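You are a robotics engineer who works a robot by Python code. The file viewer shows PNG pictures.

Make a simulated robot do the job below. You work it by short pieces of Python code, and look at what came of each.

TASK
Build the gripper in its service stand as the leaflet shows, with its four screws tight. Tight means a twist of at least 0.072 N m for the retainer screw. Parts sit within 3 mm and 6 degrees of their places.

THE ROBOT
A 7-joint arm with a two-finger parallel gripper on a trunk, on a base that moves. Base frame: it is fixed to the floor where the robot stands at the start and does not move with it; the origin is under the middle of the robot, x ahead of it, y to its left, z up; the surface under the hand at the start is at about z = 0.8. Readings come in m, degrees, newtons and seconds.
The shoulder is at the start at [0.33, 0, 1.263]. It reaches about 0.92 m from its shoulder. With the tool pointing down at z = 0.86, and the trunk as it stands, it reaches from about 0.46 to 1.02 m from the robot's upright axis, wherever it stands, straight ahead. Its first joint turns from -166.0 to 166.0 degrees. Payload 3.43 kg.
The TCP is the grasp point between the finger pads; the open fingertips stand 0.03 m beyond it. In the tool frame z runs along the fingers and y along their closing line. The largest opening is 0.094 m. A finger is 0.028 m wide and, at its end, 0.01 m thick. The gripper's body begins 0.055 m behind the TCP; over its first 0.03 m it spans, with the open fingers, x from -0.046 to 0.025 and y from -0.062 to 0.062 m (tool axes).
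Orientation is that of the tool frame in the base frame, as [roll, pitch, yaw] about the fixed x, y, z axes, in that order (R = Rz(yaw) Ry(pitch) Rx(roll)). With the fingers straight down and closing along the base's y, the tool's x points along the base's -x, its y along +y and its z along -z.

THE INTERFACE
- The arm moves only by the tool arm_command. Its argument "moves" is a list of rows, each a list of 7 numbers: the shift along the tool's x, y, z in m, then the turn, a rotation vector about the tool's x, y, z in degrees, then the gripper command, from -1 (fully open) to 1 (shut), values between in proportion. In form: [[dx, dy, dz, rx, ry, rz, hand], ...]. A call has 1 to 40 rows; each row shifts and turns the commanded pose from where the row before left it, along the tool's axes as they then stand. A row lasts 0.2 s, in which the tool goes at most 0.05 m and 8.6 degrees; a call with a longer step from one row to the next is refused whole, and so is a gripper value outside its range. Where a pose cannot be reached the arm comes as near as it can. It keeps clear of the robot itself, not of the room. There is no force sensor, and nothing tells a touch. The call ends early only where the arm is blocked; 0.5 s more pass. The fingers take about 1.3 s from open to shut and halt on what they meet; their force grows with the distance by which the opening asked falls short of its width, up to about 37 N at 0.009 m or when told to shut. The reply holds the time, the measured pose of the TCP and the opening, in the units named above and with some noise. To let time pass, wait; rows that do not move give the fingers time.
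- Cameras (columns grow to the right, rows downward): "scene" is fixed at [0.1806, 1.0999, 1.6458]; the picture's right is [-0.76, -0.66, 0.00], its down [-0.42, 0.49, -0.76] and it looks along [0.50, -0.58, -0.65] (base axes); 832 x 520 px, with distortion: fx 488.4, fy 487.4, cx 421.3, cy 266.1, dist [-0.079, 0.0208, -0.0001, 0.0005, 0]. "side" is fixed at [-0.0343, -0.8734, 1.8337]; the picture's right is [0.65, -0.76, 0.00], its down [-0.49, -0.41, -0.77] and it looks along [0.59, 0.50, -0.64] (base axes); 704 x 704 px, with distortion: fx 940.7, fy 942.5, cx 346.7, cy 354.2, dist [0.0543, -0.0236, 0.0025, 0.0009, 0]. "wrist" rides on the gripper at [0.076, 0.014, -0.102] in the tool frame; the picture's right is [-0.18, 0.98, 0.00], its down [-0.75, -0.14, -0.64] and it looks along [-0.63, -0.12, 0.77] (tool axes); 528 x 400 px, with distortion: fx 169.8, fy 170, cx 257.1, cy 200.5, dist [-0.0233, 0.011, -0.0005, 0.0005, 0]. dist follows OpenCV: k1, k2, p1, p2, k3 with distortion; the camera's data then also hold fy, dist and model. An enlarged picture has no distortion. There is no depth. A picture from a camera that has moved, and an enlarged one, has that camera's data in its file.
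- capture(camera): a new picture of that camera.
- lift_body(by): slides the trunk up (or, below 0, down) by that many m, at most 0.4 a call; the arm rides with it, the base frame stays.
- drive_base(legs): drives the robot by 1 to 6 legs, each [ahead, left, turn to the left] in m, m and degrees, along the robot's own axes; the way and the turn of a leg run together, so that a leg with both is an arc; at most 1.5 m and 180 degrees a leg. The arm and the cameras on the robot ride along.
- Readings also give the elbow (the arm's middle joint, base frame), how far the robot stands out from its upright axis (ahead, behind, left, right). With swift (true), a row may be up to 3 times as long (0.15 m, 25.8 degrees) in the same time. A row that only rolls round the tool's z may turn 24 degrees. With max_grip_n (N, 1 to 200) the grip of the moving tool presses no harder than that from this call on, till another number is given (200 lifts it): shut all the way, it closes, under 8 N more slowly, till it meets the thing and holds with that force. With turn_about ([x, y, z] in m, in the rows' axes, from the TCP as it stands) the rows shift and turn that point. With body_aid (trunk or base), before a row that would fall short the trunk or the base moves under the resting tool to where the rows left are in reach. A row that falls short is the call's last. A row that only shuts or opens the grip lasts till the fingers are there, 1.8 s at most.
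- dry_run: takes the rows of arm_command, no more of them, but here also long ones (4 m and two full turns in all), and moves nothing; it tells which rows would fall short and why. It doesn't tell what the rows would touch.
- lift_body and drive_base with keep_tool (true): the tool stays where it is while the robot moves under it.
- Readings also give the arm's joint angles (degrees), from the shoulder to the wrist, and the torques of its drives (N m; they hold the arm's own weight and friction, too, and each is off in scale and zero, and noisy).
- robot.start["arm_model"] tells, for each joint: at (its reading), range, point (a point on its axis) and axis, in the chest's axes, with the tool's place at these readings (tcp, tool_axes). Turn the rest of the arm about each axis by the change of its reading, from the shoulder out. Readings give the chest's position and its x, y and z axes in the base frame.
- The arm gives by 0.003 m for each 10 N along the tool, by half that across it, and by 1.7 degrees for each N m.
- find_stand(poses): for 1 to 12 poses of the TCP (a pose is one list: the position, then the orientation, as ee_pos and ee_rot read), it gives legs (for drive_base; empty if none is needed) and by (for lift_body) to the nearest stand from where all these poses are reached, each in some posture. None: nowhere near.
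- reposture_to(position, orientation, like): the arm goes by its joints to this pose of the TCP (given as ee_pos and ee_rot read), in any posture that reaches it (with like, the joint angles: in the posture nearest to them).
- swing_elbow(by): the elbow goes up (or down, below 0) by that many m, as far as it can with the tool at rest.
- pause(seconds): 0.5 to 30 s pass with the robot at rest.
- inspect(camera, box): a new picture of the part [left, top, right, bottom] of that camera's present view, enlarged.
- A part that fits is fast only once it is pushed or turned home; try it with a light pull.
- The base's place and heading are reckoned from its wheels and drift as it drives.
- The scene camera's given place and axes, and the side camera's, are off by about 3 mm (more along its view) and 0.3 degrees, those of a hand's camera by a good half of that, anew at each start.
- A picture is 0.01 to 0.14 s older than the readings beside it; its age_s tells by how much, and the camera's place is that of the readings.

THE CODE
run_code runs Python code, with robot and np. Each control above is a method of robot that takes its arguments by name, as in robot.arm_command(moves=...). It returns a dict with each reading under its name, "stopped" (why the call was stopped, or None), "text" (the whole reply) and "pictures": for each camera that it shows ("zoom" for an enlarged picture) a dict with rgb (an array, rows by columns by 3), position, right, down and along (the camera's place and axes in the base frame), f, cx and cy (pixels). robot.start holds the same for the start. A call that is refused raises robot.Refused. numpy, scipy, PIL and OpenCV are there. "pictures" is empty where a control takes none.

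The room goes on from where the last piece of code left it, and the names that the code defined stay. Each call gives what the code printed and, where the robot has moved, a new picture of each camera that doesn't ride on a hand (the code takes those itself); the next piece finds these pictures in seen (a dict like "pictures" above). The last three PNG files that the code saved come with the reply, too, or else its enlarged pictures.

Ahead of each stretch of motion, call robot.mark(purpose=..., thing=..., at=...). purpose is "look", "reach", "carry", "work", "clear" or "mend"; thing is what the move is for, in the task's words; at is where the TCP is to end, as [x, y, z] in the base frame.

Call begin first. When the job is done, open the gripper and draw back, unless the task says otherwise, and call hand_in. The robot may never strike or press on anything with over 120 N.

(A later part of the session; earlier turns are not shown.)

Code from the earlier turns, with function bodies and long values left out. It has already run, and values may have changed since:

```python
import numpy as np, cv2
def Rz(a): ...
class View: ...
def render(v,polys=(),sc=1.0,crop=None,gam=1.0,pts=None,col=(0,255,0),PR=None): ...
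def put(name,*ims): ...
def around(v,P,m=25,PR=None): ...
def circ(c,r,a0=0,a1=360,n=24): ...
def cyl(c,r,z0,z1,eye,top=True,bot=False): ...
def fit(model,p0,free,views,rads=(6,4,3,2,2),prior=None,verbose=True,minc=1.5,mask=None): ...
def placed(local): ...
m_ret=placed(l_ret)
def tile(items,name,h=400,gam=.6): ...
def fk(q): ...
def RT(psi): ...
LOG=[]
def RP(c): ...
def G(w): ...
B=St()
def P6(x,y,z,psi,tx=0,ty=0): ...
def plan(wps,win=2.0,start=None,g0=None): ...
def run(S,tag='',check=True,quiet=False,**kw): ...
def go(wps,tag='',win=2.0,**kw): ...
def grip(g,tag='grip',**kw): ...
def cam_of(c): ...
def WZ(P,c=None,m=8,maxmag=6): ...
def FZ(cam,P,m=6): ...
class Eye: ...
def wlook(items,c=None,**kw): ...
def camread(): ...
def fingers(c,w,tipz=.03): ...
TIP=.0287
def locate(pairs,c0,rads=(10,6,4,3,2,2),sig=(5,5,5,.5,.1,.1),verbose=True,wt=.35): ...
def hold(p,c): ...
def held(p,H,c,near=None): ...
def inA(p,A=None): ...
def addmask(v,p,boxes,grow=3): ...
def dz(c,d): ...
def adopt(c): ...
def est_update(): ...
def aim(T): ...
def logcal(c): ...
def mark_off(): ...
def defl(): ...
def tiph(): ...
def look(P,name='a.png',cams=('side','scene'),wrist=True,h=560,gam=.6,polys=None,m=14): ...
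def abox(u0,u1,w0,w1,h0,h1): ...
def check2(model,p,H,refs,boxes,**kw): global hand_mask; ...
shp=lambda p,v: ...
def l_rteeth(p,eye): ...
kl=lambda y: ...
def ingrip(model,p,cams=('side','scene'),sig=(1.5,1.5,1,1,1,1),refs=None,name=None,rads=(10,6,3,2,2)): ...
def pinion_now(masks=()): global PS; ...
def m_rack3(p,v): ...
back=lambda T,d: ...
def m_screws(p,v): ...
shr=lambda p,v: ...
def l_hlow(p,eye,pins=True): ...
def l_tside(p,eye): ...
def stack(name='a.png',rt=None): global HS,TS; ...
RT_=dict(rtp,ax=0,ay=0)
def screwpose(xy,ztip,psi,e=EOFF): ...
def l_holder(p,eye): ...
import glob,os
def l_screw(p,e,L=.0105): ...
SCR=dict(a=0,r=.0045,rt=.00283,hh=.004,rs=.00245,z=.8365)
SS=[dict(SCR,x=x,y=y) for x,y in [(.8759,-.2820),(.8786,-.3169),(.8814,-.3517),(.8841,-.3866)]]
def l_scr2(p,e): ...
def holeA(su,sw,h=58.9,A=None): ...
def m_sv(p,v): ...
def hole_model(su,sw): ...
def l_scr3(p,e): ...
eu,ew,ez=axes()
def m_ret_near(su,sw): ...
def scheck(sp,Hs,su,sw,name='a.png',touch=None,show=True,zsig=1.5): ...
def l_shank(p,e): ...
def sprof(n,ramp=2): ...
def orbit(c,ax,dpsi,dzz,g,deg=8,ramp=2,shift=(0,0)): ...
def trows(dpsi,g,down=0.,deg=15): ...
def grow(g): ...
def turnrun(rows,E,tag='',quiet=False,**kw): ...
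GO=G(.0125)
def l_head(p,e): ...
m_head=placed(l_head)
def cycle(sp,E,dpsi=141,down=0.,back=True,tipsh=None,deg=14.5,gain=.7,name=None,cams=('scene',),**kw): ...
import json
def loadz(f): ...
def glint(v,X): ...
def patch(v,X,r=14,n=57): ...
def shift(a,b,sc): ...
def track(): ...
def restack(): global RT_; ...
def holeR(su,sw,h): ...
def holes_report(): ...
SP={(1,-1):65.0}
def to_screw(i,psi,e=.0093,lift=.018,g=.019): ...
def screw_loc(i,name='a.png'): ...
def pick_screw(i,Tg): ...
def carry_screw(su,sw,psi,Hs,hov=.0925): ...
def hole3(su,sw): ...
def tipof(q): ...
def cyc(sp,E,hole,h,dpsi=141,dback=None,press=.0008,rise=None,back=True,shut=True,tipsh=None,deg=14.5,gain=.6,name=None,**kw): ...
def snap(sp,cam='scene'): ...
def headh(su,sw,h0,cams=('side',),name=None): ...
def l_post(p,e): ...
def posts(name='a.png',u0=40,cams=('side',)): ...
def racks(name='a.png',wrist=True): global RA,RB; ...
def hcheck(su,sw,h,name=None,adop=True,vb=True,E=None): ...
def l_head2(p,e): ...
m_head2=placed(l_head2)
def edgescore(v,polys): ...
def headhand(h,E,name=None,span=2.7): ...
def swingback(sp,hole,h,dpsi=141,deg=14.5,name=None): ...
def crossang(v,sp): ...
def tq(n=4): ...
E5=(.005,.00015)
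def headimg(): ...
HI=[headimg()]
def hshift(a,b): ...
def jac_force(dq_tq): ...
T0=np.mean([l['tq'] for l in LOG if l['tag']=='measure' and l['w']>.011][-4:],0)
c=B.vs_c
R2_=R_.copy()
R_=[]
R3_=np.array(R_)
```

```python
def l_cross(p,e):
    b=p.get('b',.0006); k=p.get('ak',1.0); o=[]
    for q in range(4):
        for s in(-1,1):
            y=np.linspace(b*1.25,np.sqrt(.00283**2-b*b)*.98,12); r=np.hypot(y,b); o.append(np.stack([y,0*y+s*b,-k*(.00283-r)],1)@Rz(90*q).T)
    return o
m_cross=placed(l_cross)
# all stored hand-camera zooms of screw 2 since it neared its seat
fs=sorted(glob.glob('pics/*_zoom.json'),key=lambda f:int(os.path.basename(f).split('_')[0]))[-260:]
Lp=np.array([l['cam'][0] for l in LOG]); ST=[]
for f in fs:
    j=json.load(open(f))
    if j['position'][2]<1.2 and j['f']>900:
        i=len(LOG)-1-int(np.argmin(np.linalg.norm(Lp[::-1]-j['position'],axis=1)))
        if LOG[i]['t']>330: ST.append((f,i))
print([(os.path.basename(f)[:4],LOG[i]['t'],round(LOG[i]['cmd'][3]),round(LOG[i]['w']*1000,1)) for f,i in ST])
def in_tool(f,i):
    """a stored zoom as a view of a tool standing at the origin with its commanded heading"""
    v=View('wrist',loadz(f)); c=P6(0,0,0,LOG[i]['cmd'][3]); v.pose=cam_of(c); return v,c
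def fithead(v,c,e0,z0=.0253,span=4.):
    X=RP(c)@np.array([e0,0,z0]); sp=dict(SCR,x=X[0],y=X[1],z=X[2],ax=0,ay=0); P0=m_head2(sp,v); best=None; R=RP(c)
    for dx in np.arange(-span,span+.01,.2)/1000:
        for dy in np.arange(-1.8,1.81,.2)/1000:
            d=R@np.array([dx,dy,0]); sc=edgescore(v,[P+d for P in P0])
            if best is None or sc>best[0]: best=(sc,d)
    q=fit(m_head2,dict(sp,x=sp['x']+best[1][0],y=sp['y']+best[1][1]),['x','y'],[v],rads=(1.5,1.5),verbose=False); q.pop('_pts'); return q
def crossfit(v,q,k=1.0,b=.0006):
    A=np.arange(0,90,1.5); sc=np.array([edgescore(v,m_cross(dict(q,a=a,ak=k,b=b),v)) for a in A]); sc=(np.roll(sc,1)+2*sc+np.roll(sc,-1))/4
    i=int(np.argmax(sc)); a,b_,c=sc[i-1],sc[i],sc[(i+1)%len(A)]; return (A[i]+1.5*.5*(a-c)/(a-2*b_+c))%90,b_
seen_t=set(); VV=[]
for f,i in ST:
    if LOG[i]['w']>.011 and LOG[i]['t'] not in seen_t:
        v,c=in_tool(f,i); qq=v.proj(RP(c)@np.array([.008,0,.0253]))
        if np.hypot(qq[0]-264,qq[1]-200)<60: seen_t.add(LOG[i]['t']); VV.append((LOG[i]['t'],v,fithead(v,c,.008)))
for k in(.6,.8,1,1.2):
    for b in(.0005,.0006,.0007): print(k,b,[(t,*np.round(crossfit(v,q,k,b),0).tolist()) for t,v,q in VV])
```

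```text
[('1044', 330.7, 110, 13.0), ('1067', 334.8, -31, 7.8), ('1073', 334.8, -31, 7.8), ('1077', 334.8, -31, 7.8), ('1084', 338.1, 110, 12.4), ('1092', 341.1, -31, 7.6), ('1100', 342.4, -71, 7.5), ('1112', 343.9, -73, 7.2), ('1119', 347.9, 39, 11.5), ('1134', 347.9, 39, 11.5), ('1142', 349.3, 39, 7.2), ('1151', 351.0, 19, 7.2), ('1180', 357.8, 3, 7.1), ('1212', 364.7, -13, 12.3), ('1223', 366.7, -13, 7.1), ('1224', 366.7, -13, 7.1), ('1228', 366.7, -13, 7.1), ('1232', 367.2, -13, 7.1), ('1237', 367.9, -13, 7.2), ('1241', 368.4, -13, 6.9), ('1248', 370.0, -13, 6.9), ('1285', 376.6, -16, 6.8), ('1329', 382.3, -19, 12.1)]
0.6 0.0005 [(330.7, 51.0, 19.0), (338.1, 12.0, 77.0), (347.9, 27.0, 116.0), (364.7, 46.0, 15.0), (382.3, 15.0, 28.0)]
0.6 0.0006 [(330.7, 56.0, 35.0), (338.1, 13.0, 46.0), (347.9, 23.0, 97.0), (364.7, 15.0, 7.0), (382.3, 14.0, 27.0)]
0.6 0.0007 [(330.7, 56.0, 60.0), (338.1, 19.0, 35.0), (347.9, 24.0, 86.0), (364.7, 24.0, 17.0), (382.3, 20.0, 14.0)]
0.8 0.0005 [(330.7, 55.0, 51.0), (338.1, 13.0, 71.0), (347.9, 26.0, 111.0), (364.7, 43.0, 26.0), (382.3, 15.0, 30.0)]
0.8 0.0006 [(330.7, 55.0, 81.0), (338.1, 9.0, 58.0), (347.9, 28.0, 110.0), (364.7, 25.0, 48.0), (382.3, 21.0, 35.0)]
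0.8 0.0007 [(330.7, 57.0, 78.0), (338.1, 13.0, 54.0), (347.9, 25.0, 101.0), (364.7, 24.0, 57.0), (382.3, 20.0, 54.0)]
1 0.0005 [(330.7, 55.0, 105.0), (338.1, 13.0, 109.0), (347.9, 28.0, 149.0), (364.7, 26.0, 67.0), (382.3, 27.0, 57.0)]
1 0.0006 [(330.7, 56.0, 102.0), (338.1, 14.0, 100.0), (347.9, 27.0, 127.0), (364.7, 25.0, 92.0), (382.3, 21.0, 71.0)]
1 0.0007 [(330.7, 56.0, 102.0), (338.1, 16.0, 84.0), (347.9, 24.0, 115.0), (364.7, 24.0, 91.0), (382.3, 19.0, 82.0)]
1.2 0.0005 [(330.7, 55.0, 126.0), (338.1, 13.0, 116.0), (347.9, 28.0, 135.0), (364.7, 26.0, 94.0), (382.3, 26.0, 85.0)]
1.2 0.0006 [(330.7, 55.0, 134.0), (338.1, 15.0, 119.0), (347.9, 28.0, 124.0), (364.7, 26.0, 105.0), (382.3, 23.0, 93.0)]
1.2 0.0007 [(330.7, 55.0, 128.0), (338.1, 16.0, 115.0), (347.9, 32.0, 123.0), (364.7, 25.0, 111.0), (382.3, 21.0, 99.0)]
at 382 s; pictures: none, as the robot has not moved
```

```python
for k in(1.1,1.3,1.5,1.7):
    for b in(.00045,.00055): print(k,b,round(sum(crossfit(v,q,k,b)[1] for t,v,q in VV)),end='; ')
print()
def fithead(v,c,e0,z0=.0253,span=4.,ys=1.8,y0=0):
    X=RP(c)@np.array([e0,y0,z0]); sp=dict(SCR,x=X[0]+c[0],y=X[1]+c[1],z=X[2]+c[2],ax=0,ay=0); P0=m_head2(sp,v); best=None; R=RP(c)
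    for dx in np.arange(-span,span+.01,.2)/1000:
        for dy in np.arange(-ys,ys+.01,.2)/1000:
            d=R@np.array([dx,dy,0]); sc=edgescore(v,[P+d for P in P0])
            if best is None or sc>best[0]: best=(sc,d)
    return dict(sp,x=sp['x']+best[1][0],y=sp['y']+best[1][1])
its=[]; seen_t=set()
for f,i in ST:
    t=LOG[i]['t']
    if t in seen_t or 366<t<376: continue
    v,c=in_tool(f,i); qq=v.proj(RP(c)@np.array([.008,0,.0253]))
    if np.hypot(qq[0]-264,qq[1]-200)>70: continue
    seen_t.add(t); shut=LOG[i]['w']<.01
    q=fithead(v,c,.008,ys=.01 if shut else 1.8,y0=.00015); a,s=crossfit(v,q,1.3,.0005); print(t,round(c[3]),'shut' if shut else 'open','cross %.1f'%a,'score %.0f'%s)
    its.append((lambda p,v:m_cross(p,v)+m_head2(p,v)[1:2],dict(q,a=a,ak=1.3,b=.0005),v))
tile(its[:7],'a.png',270); tile(its[7:],'b.png',270)
```

```text
1.1 0.00045 503; 1.1 0.00055 542; 1.3 0.00045 542; 1.3 0.00055 585; 1.5 0.00045 529; 1.5 0.00055 587; 1.7 0.00045 491; 1.7 0.00055 549; 
330.7 110 open cross 56.5 score 141
334.8 -31 shut cross 14.2 score 117
338.1 110 open cross 10.4 score 97
341.1 -31 shut cross 31.7 score 72
342.4 -71 shut cross 32.2 score 115
343.9 -73 shut cross 29.3 score 83
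347.9 39 open cross 26.1 score 127
349.3 39 shut cross 26.3 score 107
351.0 19 shut cross 23.6 score 71
357.8 3 shut cross 29.1 score 106
364.7 -13 open cross 26.6 score 116
376.6 -16 shut cross 19.6 score 89
382.3 -19 open cross 26.5 score 85
at 382 s; pictures: a.png, b.png
```

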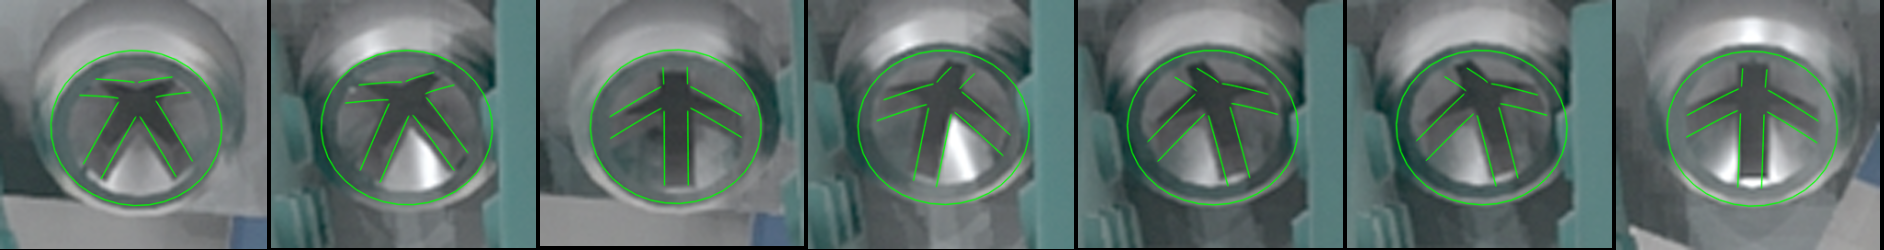

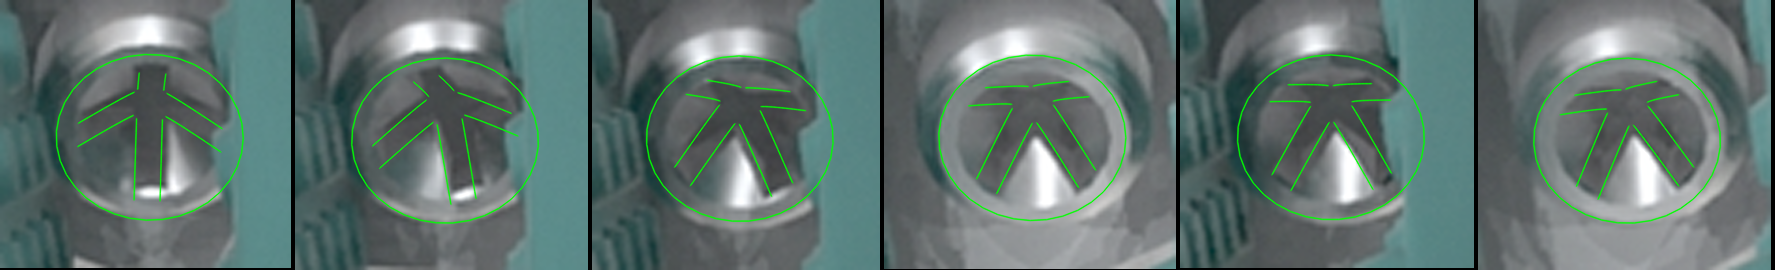

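```python
def steps(n,g,E,da=.25):
    R_=[]
    for k in range(n):
        t0=B.r['time']; turnrun([[0,0,0,0,0,da,g]],E,'measure',quiet=True); F=jac_force(np.array(B.r['joint torques'])-T0)
        R_.append([B.r['time']-t0,B.read[3]-B.cmd[3],camread()[3]-B.cmd[3],B.r['width']*1000,B.r['joint torques'][6],*(F@RP(B.cmd))])
    R_=np.array(R_); print(R_.round(2)); print('mean',R_[2:].mean(0).round(3),'sd',R_[2:].std(0).round(3)); return R_
turnrun([[0,.0003,0,0,0,0,GO]]+grow(1),E5,'grip',quiet=True,max_grip_n=14)
R4_=steps(14,1,(.005,E5[1]),.4)
```

```text
[[ 0.3  -0.05 -0.12  7.6   0.11 -0.59  0.36  1.24]
 [ 0.6  -0.35 -0.4   7.6   0.08  0.26  0.92 -0.33]
 [ 0.5  -0.35 -0.51  7.6   0.03  1.17 -1.73  0.95]
 [ 0.5  -0.05 -0.07  7.6   0.12 -2.01 -1.87  1.24]
 [ 0.3  -0.25 -0.31  7.6   0.11 -0.65 -0.54  0.35]
 [ 0.3  -0.35 -0.33  7.6   0.1  -0.27  0.25  1.18]
 [ 0.4  -0.35 -0.45  7.6   0.09 -1.13  0.26  1.34]
 [ 0.4  -0.45 -0.56  7.6   0.1  -0.95  0.62  1.37]
 [ 0.8  -0.55 -0.51  7.6  -0.01  0.48 -1.52 -3.14]
 [ 0.3  -0.15 -0.1   7.6   0.02  0.34 -1.84 -2.93]
 [ 0.4  -0.25 -0.38  7.6   0.04 -0.46 -0.96 -2.29]
 [ 0.4  -0.25 -0.33  7.6   0.13 -0.23  0.53 -3.27]
 [ 0.4  -0.25 -0.22  7.6   0.05  0.16 -1.98 -2.16]
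 [ 0.7  -0.55 -0.59  7.6  -0.04 -1.23 -1.98 -3.3 ]]
mean [ 0.45  -0.321 -0.362  7.6    0.062 -0.398 -0.897 -0.889] sd [0.15  0.143 0.163 0.    0.052 0.833 1.016 2.003]
at 389 s; pictures: scene, side
```

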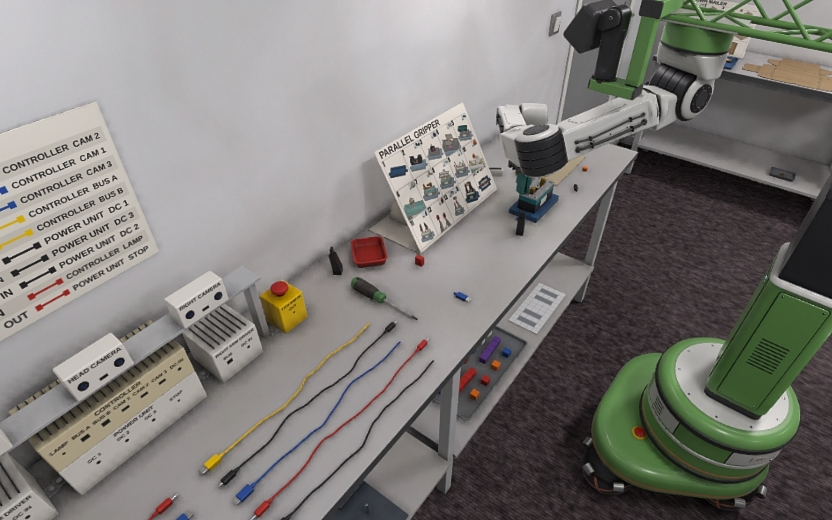

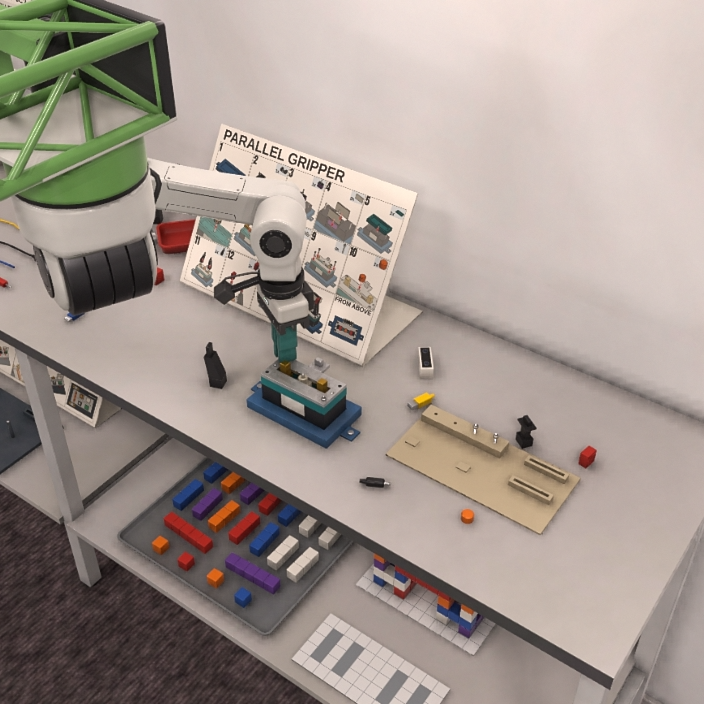

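```python
SP[(-1,1)]=63.0; CR={(-1,1):26}
robot.mark(purpose='clear',thing='retainer screw',at=[float(x) for x in dz(B.est,.02)[:3]])
grip(G(.0135),quiet=True,max_grip_n=25); est_update()
def to_screw(i,psi,e=.0093,lift=.018,g=.019):
    Tg=screwpose((SS[i]['x'],SS[i]['y']),.8320,psi,e); c0=B.est.copy()
    robot.mark(purpose='reach',thing='retainer screw',at=[float(x) for x in Tg[:3]])
    mid=c0+.55*(Tg-c0); mid[2]=c0[2]+lift+.004; up=c0+.25*(Tg-c0); up[2]=c0[2]+lift+.010
    S=plan([(aim(w[0]),*w[1:]) for w in [(dz(c0,lift*.6),.008),(dz(c0,lift+.006),.014),(up,.035,None,8),(mid,.04,None,8),(dz(Tg,.034),.035,None,8),(dz(Tg,.013),.008)]],2)
    S[6:,6]=G(g); run(S,'to screw'); est_update()
    return Tg
Tg=to_screw(2,15,-.0093); screw_loc(2)
```

```text
t=394.2 stop=None cmd=[ 0.8724 -0.3541  0.8737 15.1324 -0.0611  0.0625] read-cmd=[ 0.3 -7.6 -1.8]mm [-0.63 -0.06  0.01]deg w=18.6
   q=[-15.7, 67.8, 92.2, 85.1, -68.1, -86.1, -84.2] tq=[-0.56, 25.16, -7.46, 4.45, -1.41, 0.33, 0.12] elbow=[0.7874, -0.044, 1.1151] chest=[0.4483, -0.1058, 1.2546]
tool [ 0.8732 -0.355   0.8731 14.7379 -0.0324  0.0168] minus start [ 0.76 -0.92 -0.63 -0.26 -0.03  0.02] sd [0.33 0.35 0.37 0.19 0.17 0.19] n [33, 35] med 0.26
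tool [ 0.8732 -0.3549  0.8731 14.7221 -0.0536  0.0228] minus start [ 0.03  0.12  0.   -0.02 -0.02  0.01] sd [0.21 0.11 0.29 0.15 0.09 0.1 ] n [33, 35, 47, 42] med 0.25
screw in hand [-8.76  1.05 36.57]
at 394 s; pictures: scene, side, a.png
```

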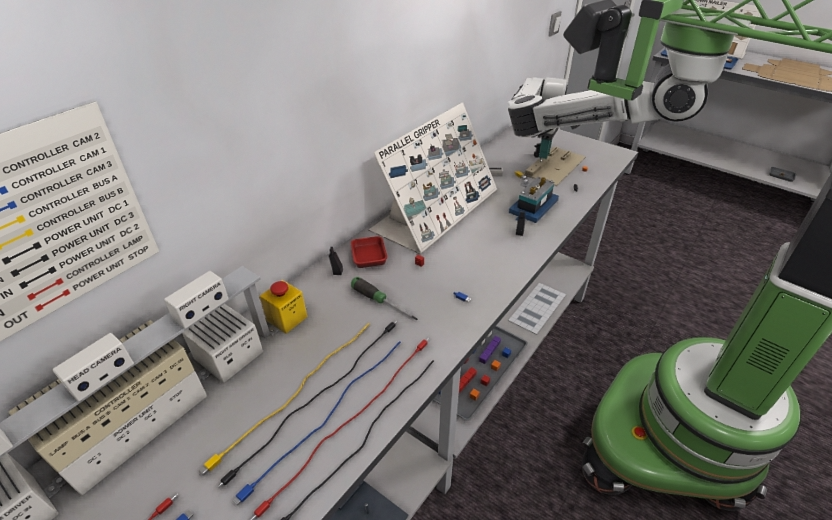

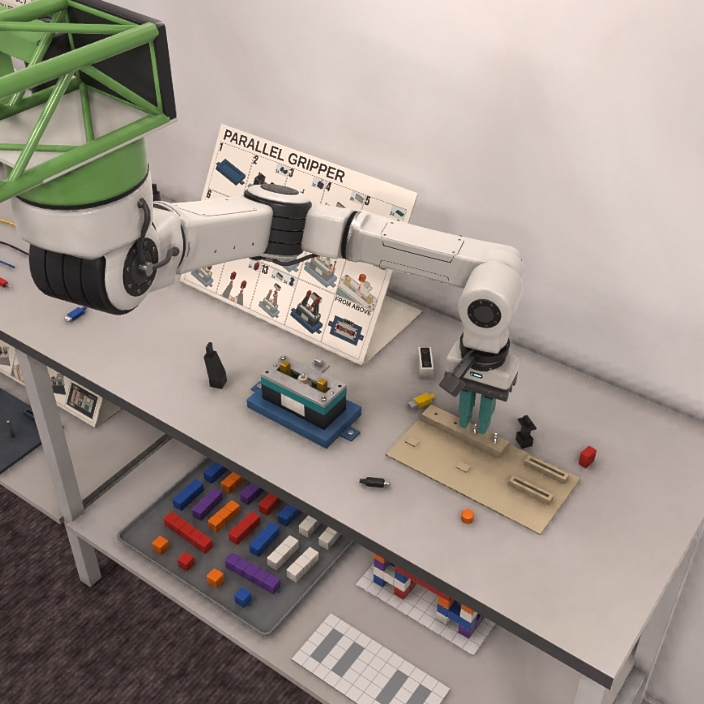

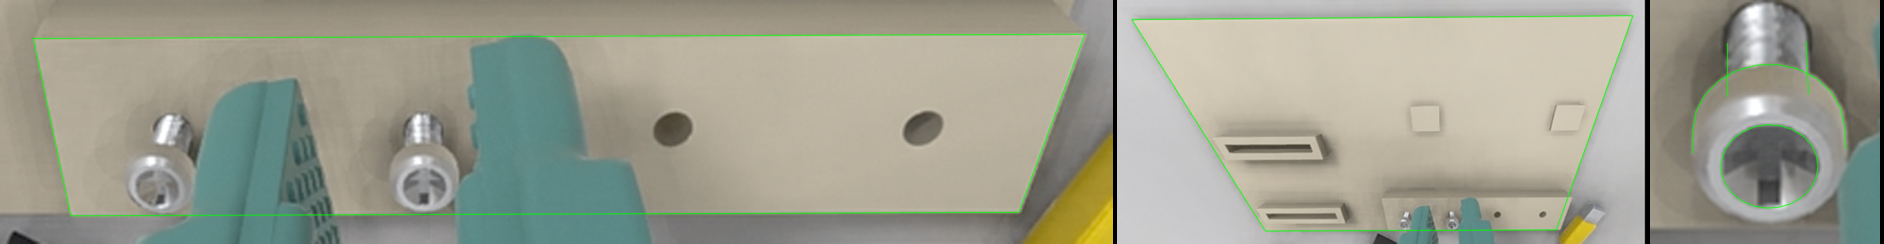

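```python
T=B.est.copy(); T[2]=Tg[2]; T[3:]=Tg[3:]
Hs=pick_screw(2,T)
assert .006<B.r['width']<.0095
carry_screw(-1,-1,62,Hs,hov=.0870)
S3,H3=scheck(dict(SCR,L=.025,a=62),Hs,-1,-1,touch=False); _=stack(None); hr,ht,hh_=hole3(-1,-1)
```

```text
tool [ 0.8722 -0.3534  0.8604 15.083  -0.0135  0.006 ] minus start [-0.99  1.51 -0.27  0.08 -0.01  0.01] sd [0.23 0.1  0.32 0.22 0.09 0.1 ] n [31, 57, 19] med 0.28
screw in hand [-9.31 -0.75 23.93]
t=397.1 stop=None cmd=[ 0.8724 -0.354   0.8604 15.4103 -0.0075  0.0397] read-cmd=[-1.  -6.6 -1.6]mm [-0.41 -0.14  0.13]deg w=7.8
   q=[-15.8, 66.7, 92.6, 84.4, -67.1, -85.3, -84.2] tq=[-0.68, 24.39, -6.64, 4.65, -1.13, 0.21, 0.04] elbow=[0.7827, -0.045, 1.1077] chest=[0.4482, -0.1058, 1.2547]
t=401.5 stop=None cmd=[ 0.7309 -0.0628  0.9294 62.3273  0.006   0.0337] read-cmd=[ 2.2 -5.3 -0.3]mm [-0.63  0.17 -0.13]deg w=7.8
   q=[-74.8, 68.9, 100.6, 129.9, -67.0, -95.7, -116.7] tq=[-0.08, 17.1, -5.47, 4.64, -1.24, 0.24, 0.03] elbow=[0.5666, 0.2178, 1.1173] chest=[0.4478, -0.1052, 1.2573]
tool [ 0.7312 -0.0625  0.9311 61.8267  0.0181 -0.0824] minus start [ 0.37  0.24  1.75 -0.17  0.02 -0.08] sd [0.33 0.3  0.43 0.16 0.17 0.16] n [222, 81] med 0.39
tool [ 0.731  -0.0624  0.9315 61.809   0.0167 -0.0793] minus start [-0.19  0.11  0.35 -0.02 -0.    0.  ] sd [0.31 0.29 0.48 0.18 0.14 0.15] n [222] med 0.30
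defl [ 0.  0.  0.  0. -0.  0.]
by the hand [-55.92 -20.3   93.38 147.31  -0.06  -0.05]
part [ 0.735  -0.0541  0.9069 61.809  -0.4025  0.0127] minus start [-0.32  0.05 -0.13 -0.   -0.34  0.06] sd [0.32 0.35 0.61 0.01 0.63 0.94] n [28, 19, 18] med 0.60
seen [-56.   -20.62  93.24 147.31  -0.4    0.01] in hand [-9.21  0.46 24.56]
tip [-55.88 -20.45  64.24]
housing [ 0.18 -0.08  0.    0.02 -0.   -0.  ] tray [ 0.45 -0.26 38.22  0.23  0.03  0.02]
holes: retainer [-55.52 -20.45] tray [-55.47 -20.48] housing [-55.81 -20.1 ]
at 402 s; pictures: scene, side, b.png, a.png
```

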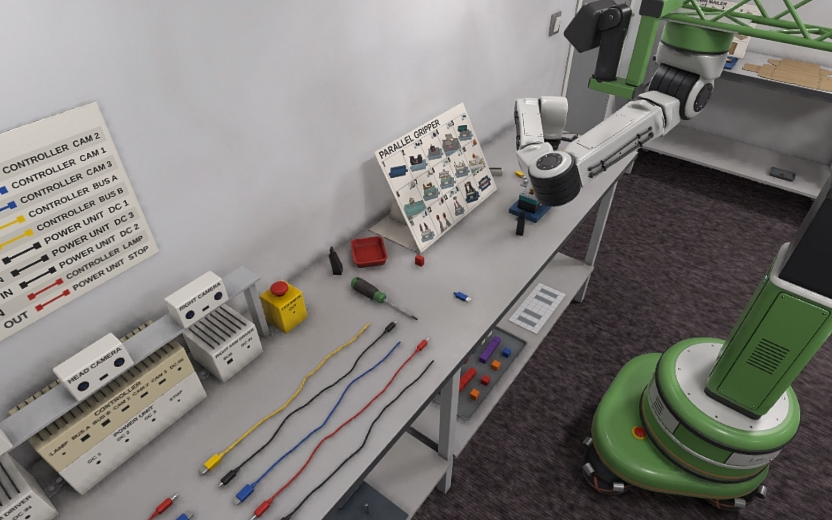

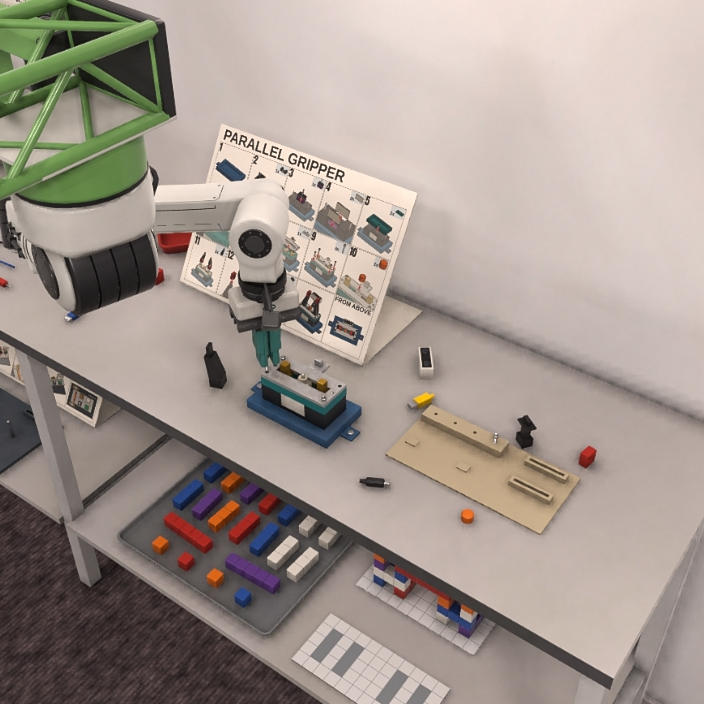

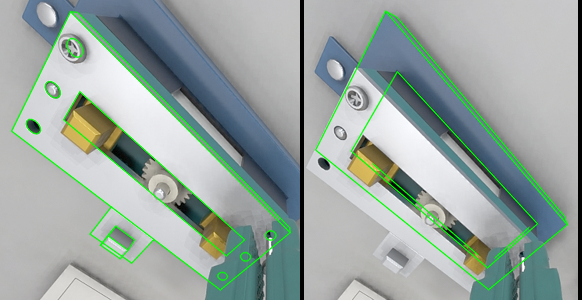

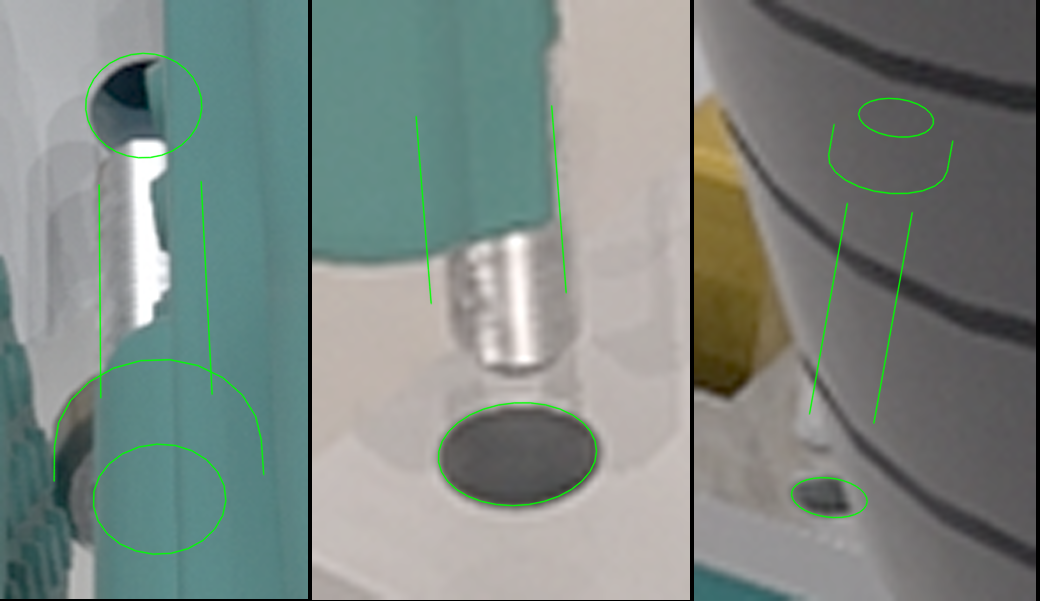

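```python
def tipview(su,sw,h0=58.9,h1=68,name='a.png',sc=(6,10,16)):
    X=holeR(su,sw,58.9); P=[circ(holeR(su,sw,h0),.005),circ(holeR(su,sw,h1),.005)]; vs=[WZ(P),FZ('side',P),FZ('scene',P)]; ims=[]
    for v,s in zip(vs,sc):
        polys=cyl(X,.00247,holeR(su,sw,h1-4)[2],holeR(su,sw,h1)[2],v.PR()[0],top=False)
        ims.append(render(v,polys,s,around(v,P,2),.7))
    put(name,*ims); return vs
vs=tipview(-1,-1,h1=72)
```

```text
at 402 s; pictures: a.png
```

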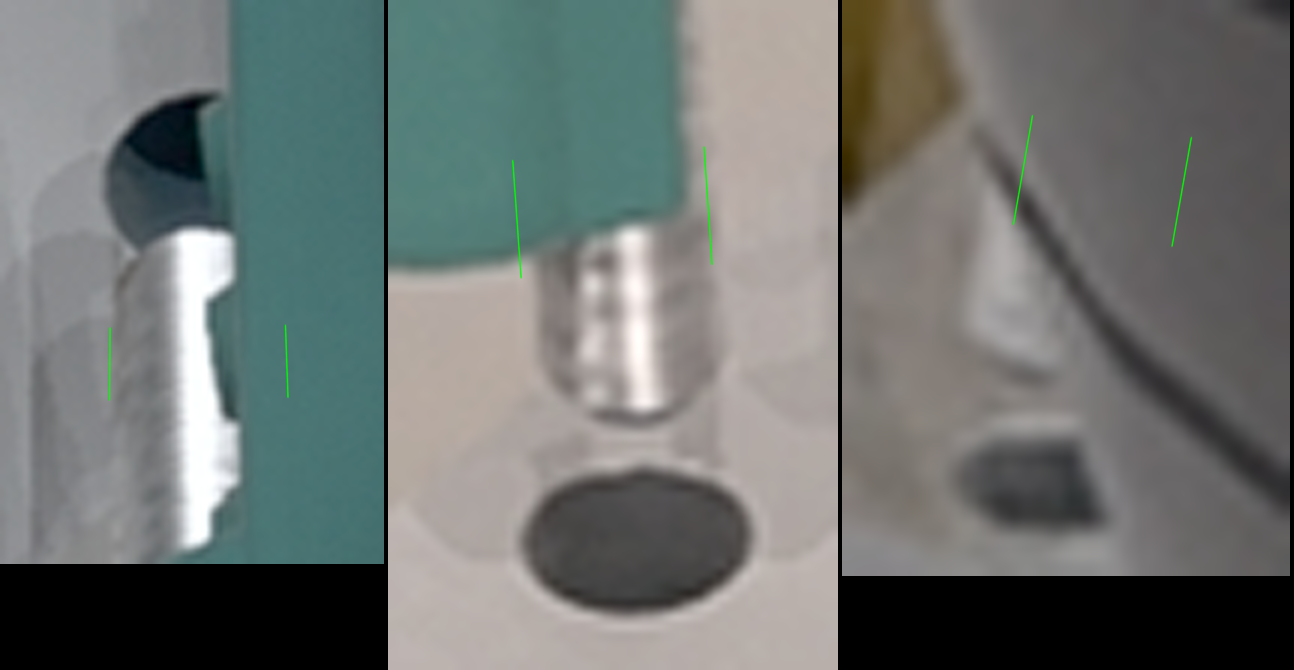

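```python
c=B.cmd.copy(); d=eu*(-.1)+ew*(-.5)
go([(c+d-ez*3,.002),(c+d-ez*7,.0018)],'screw3 in',win=1.5,quiet=True); est_update()
H3=(RT(0).T,np.array([-.0093,.0002,.0245]))
def quick(sp,H,su,sw,touch=None):
    d=defl(); c0=B.cmd+B.err; exp=c0.copy(); touch=d[2]>1.2 if touch is None else touch
    if touch: c0[2]+=d[2]/1000
    B.est=c0; prs=wlook([(m_ret,RT_)]); c=locate(prs,c0,rads=(14,8,5,3,2),sig=(1.5,1.5,1.2,.4,.15,.15),verbose=False)
    if touch: B.est=c
    else: logcal(c); adopt(c); mark_off()
    hp=held(sp,H,c); print('head',inA(hp)[:3],'tip h %.1f'%(inA(hp)[2]-29),'defl',d[:3].round(1),'off',((c-exp)[:3]*1000).round(1),'tq',B.r['joint torques'],'w',B.r['width']); return hp
S3=quick(S3,H3,-1,-1); vs=tipview(-1,-1,h1=68)
```

```text
head [-56.59 -21.07  86.27] tip h 57.3 defl [-1.5  1.   0.4] off [-0.3  0.5 -0. ] tq [-0.51, 17.35, -5.04, 4.46, -1.25, 0.25, 0.05] w 0.0078
at 403 s; pictures: scene, side, a.png
```

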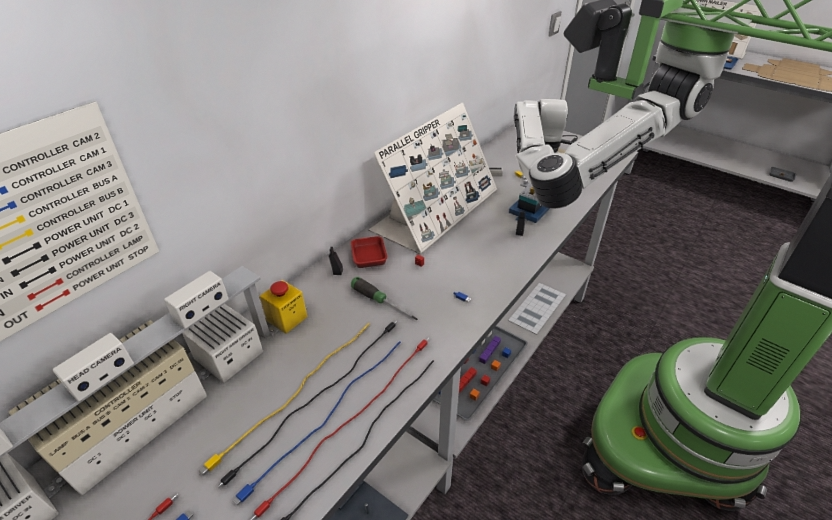

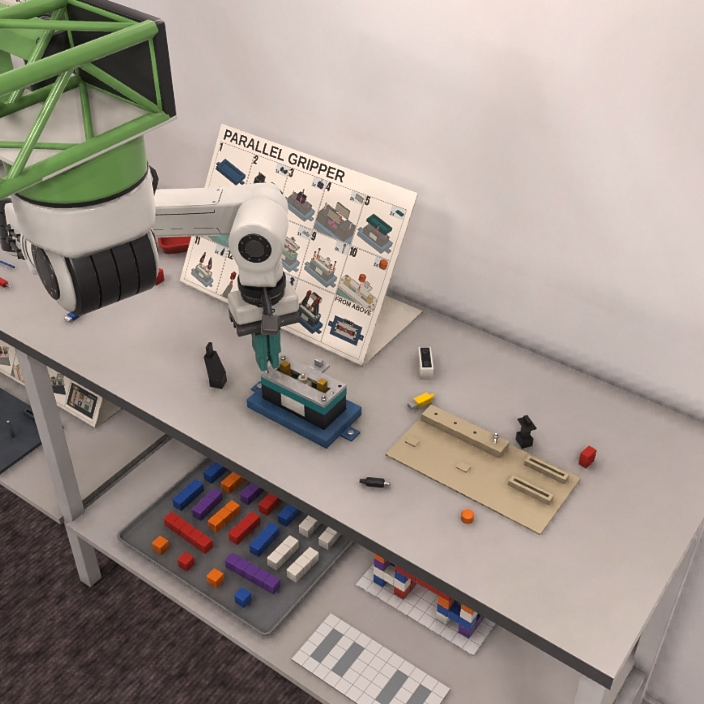

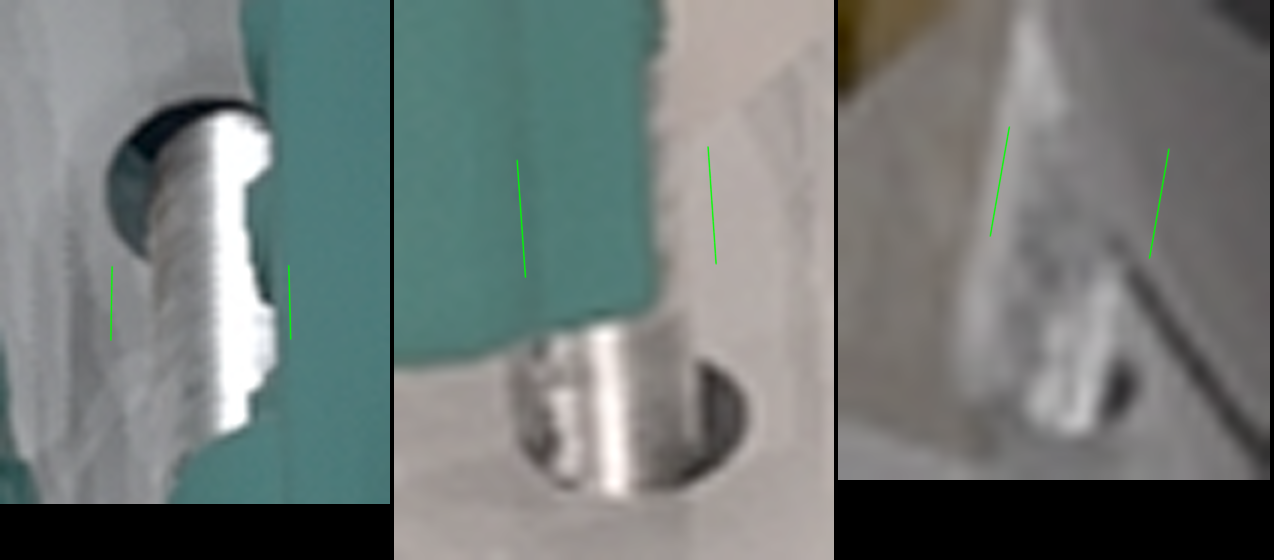

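```python
c=B.cmd.copy(); d=eu*(.65)+ew*(.55)
go([(c+d-ez*1.5,.0015),(c+d-ez*6.5,.003)],'screw3 in',win=1.5,quiet=True); est_update()
S3=quick(S3,H3,-1,-1); assert B.r['joint torques'][4]<-.7
p=inA(S3); c=B.cmd.copy(); d=.7*(eu*(-55.7-p[0])+ew*(-20.3-p[1])); dn=p[2]-29-36.8
go([(c+d-ez*4,.004),(c+d-ez*(dn-3),.004),(c+d-ez*dn,.0015)],'screw3 in',win=1.5,quiet=True); est_update()
S3=quick(S3,H3,-1,-1,True); vs=tipview(-1,-1,h1=68)
```

```text
head [-56.18 -21.25  79.05] tip h 50.0 defl [ 0.2 -0.3 -1.6] off [-0.7  0.2 -0.7] tq [-0.63, 18.0, -5.41, 5.16, -1.2, 0.38, 0.09] w 0.0078
head [-55.52 -20.84  67.98] tip h 39.0 defl [ 0.1 -0.2  3.4] off [-0.2 -0.4  2.2] tq [0.38, 16.14, -5.01, 4.55, -0.71, 1.29, 0.06] w 0.0078
at 406 s; pictures: scene, side, a.png
```

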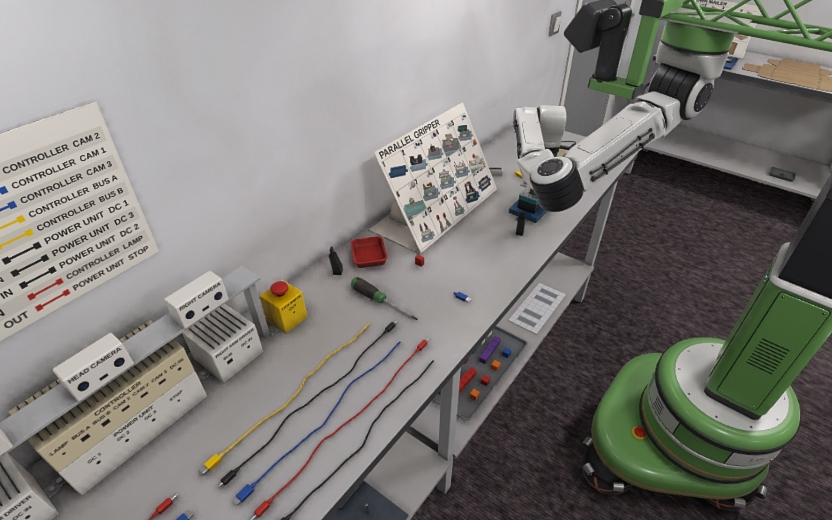

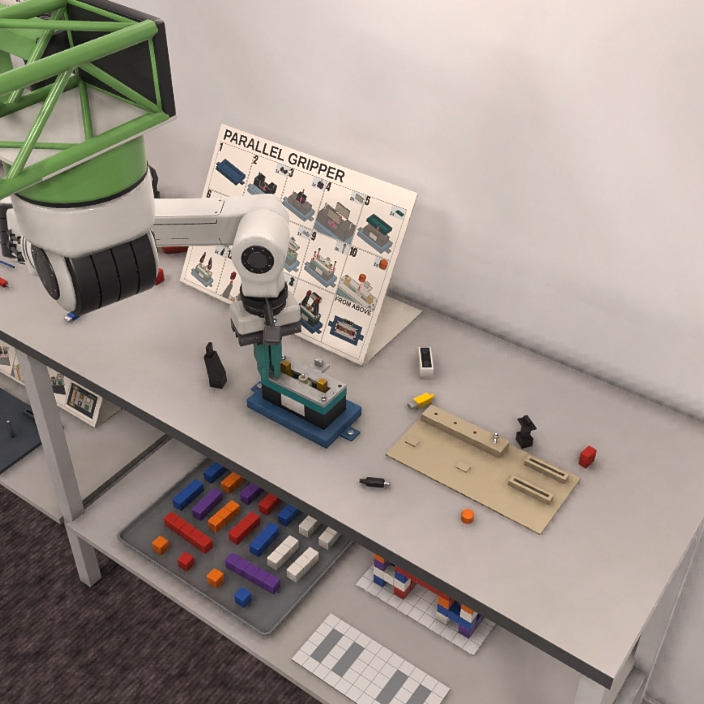

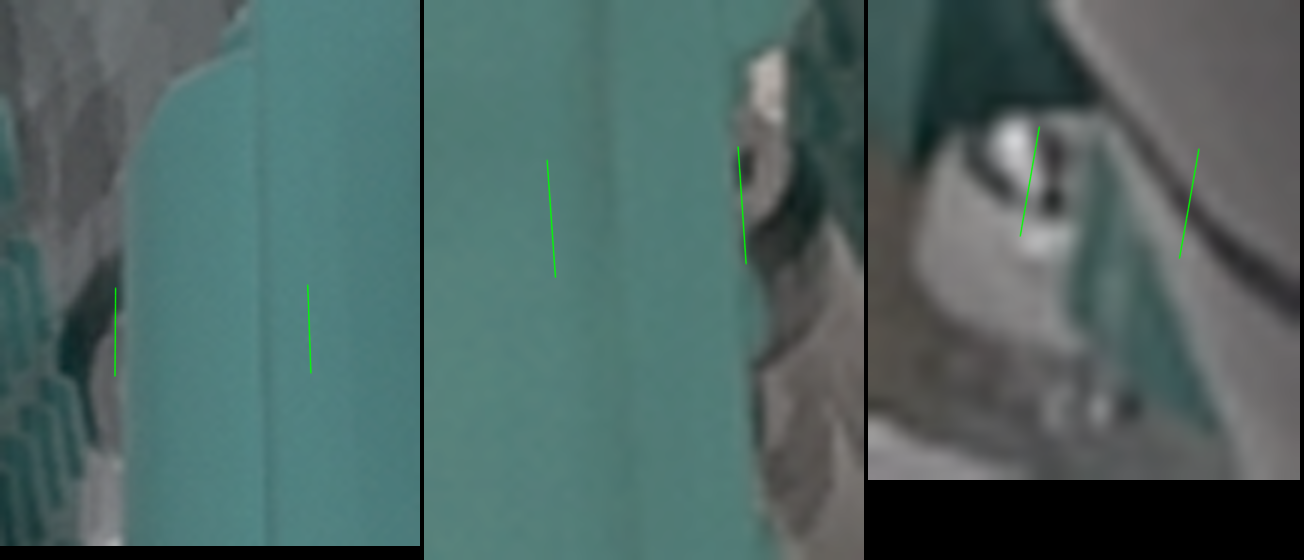

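```python
def crossang(v,sp): a,s=crossfit(v,sp,1.35,.00055); B.crossq=s; return a
def hcheck(su,sw,h,name=None,adop=True,vb=True,E=None):
    st_=restack(); c0=B.cmd+B.err; B.est=c0; prs=wlook([(m_ret,RT_)]); E=E or B.E
    sp=dict(SCR,**dict(zip('xyz',holeR(su,sw,h))),ax=0,ay=0)
    for a,b in((1,1),(1,-1),(-1,1),(-1,-1)):
        if (a,b) in SP or (a,b)==(su,sw): addmask(prs[0][0],dict(SCR,**dict(zip('xyz',holeR(a,b,SP.get((a,b),h))))),[(-.0045,.0045,-.0045,.0045,-.008,0)],2)
    c=locate(prs,c0,rads=(12,7,4,3,2),sig=(1.5,1.5,1.,.4,.15,.15),verbose=False); dev=(c-c0)[:3]*1000
    if adop: logcal(c); adopt(c); mark_off()
    else: B.est=c
    if E[0]>0: q=headhand(h,E,name)
    else: q=sp; B.cross=B.crossh=0; B.vs=[WZ(m_head(sp,Eye(cam_of(c)[0])))]
    off=(inA(q)-inA(sp))[:2]; B.off_h=off; B.prs=prs
    if vb: print(f"t={B.r['time']} psi={c[3]:.0f} stack {st_} hand off {dev.round(1)} tips h={tiph():.1f} w={B.r['width']*1000:.1f} head h={h:.1f} off hole {off.round(2)} in hand {(hold(q,c)[1]*1000).round(1)} cross {B.cross:.0f}")
    return q
EN=(-.0090,.00015); B.E=EN
robot.mark(purpose='work',thing='retainer screw',at=[float(x) for x in B.est[:3]])
S3=dict(S3,ax=0,ay=0); IM=[]
S3=cyc(S3,EN,(-1,-1),66.9,dpsi=162,dback=170,press=-.0003,rise=.0012,shut=False,deg=15); IM+=snap(S3)
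h=66.9
for k in range(3):
    h-=.378; S3=cyc(S3,EN,(-1,-1),h,dpsi=170,press=.001,tipsh=61.6,deg=15.6); IM+=snap(S3)
tile(IM,'a.png',300)
```

```text
t=411.7 psi=70 stack [ 0.46 -0.16  0.17] hand off [ 0.8 -0.4  0.2] tips h=63.3 w=12.8 head h=66.9 off hole [0. 0.] in hand [-9.2  0.6 25.1] cross 0
t=417.8 psi=70 stack [ 0.44 -0.09  0.18] hand off [ 0.5 -0.3 -0.1] tips h=62.2 w=12.8 head h=66.5 off hole [0. 0.] in hand [-9.4  1.1 24.4] cross 0
t=424.9 psi=70 stack [ 0.35 -0.12  0.34] hand off [-0.4  0.7  1.3] tips h=63.2 w=12.2 head h=66.1 off hole [0. 0.] in hand [-8.8  0.2 25.7] cross 0
t=431.7 psi=70 stack [ 0.35 -0.11  0.35] hand off [-0.7 -0.1 -0.6] tips h=61.6 w=12.3 head h=65.8 off hole [0. 0.] in hand [-9.1 -0.4 24.5] cross 0
at 432 s; pictures: scene, side, a.png
```

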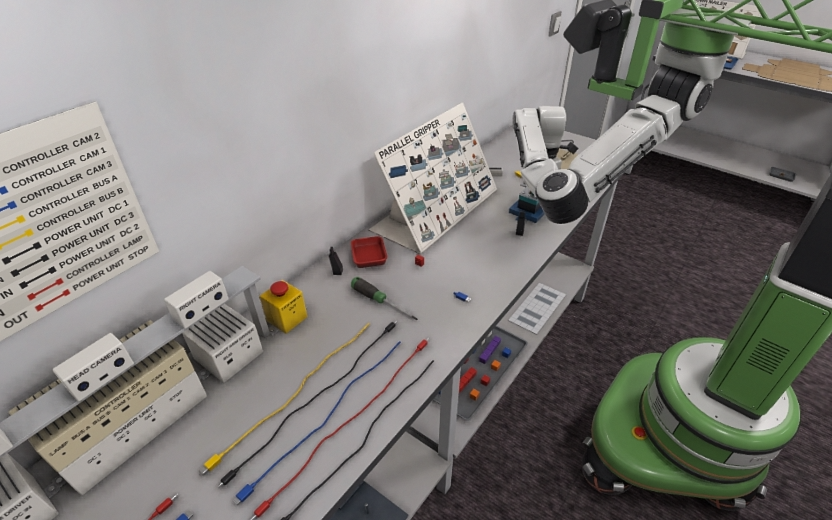

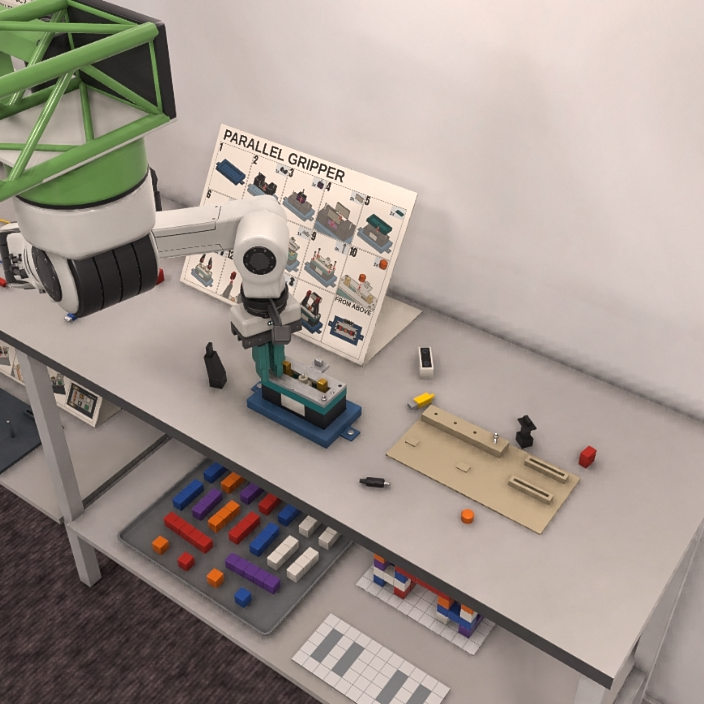

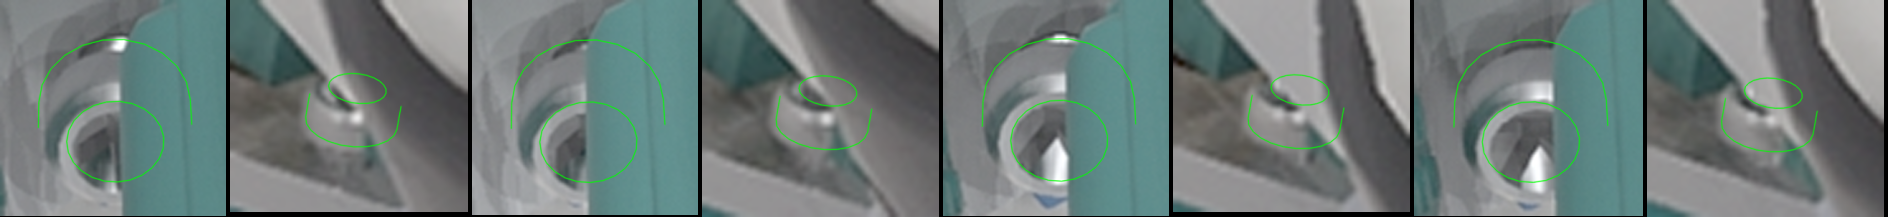

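```python
IM=[]
for k in range(7):
    th=max(59.9,h-4.7); h-=.378
    S3=cyc(S3,EN,(-1,-1),h,dpsi=170,dback=170 if k<6 else 145,press=.0003,tipsh=th,deg=15.6)
    if k%2==0: IM+=snap(S3)
tile(IM,'a.png',300)
q,vs=headh(-1,-1,63.1); v=vs[0]; v.m=None; print('cross',crossfit(v,q,1.35,.00055)); put('b.png',render(v,m_head2(q,v),8,around(v,m_head2(q,v),25),.6))
```

```text
t=438.9 psi=70 stack [ 0.35 -0.11  0.34] hand off [ 0.4  0.1 -0.3] tips h=61.0 w=12.7 head h=65.4 off hole [0. 0.] in hand [-8.9 -0.2 24.3] cross 0
t=445.8 psi=70 stack [ 0.36 -0.12  0.35] hand off [-1.2 -1.6 -1.3] tips h=59.7 w=12.8 head h=65.0 off hole [0. 0.] in hand [-10.8  -0.7  23.4] cross 0
t=451.9 psi=70 stack [ 0.4  -0.13  0.3 ] hand off [0.4 0.5 0.7] tips h=60.8 w=12.5 head h=64.6 off hole [0. 0.] in hand [-9.1 -0.  24.8] cross 0
t=458.9 psi=70 stack [0.4  0.04 0.21] hand off [ 0.3  0.6 -0.1] tips h=60.1 w=12.5 head h=64.3 off hole [0. 0.] in hand [-8.6 -0.2 24.6] cross 0
t=465.4 psi=70 stack [0.41 0.07 0.19] hand off [-0.3  0.3 -0.5] tips h=59.6 w=12.6 head h=63.9 off hole [0. 0.] in hand [-8.3 -0.7 24.4] cross 0
t=472.3 psi=70 stack [ 0.35 -0.11  0.32] hand off [ 0.4 -1.3  0.8] tips h=60.4 w=12.8 head h=63.5 off hole [0. 0.] in hand [-9.3  1.  25.6] cross 0
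t=479.2 psi=45 stack [ 0.36 -0.14  0.36] hand off [ 0.1 -0.1  0.5] tips h=60.7 w=12.9 head h=63.1 off hole [0. 0.] in hand [-9.1  0.6 26.2] cross 0
head (-1, -1) [-55.51 -20.48  63.24] hole [-55.51 -20.49]
cross (np.float64(8.73221363002636), np.float64(50.920427415341535))
at 479 s; pictures: scene, side, a.png, b.png
```

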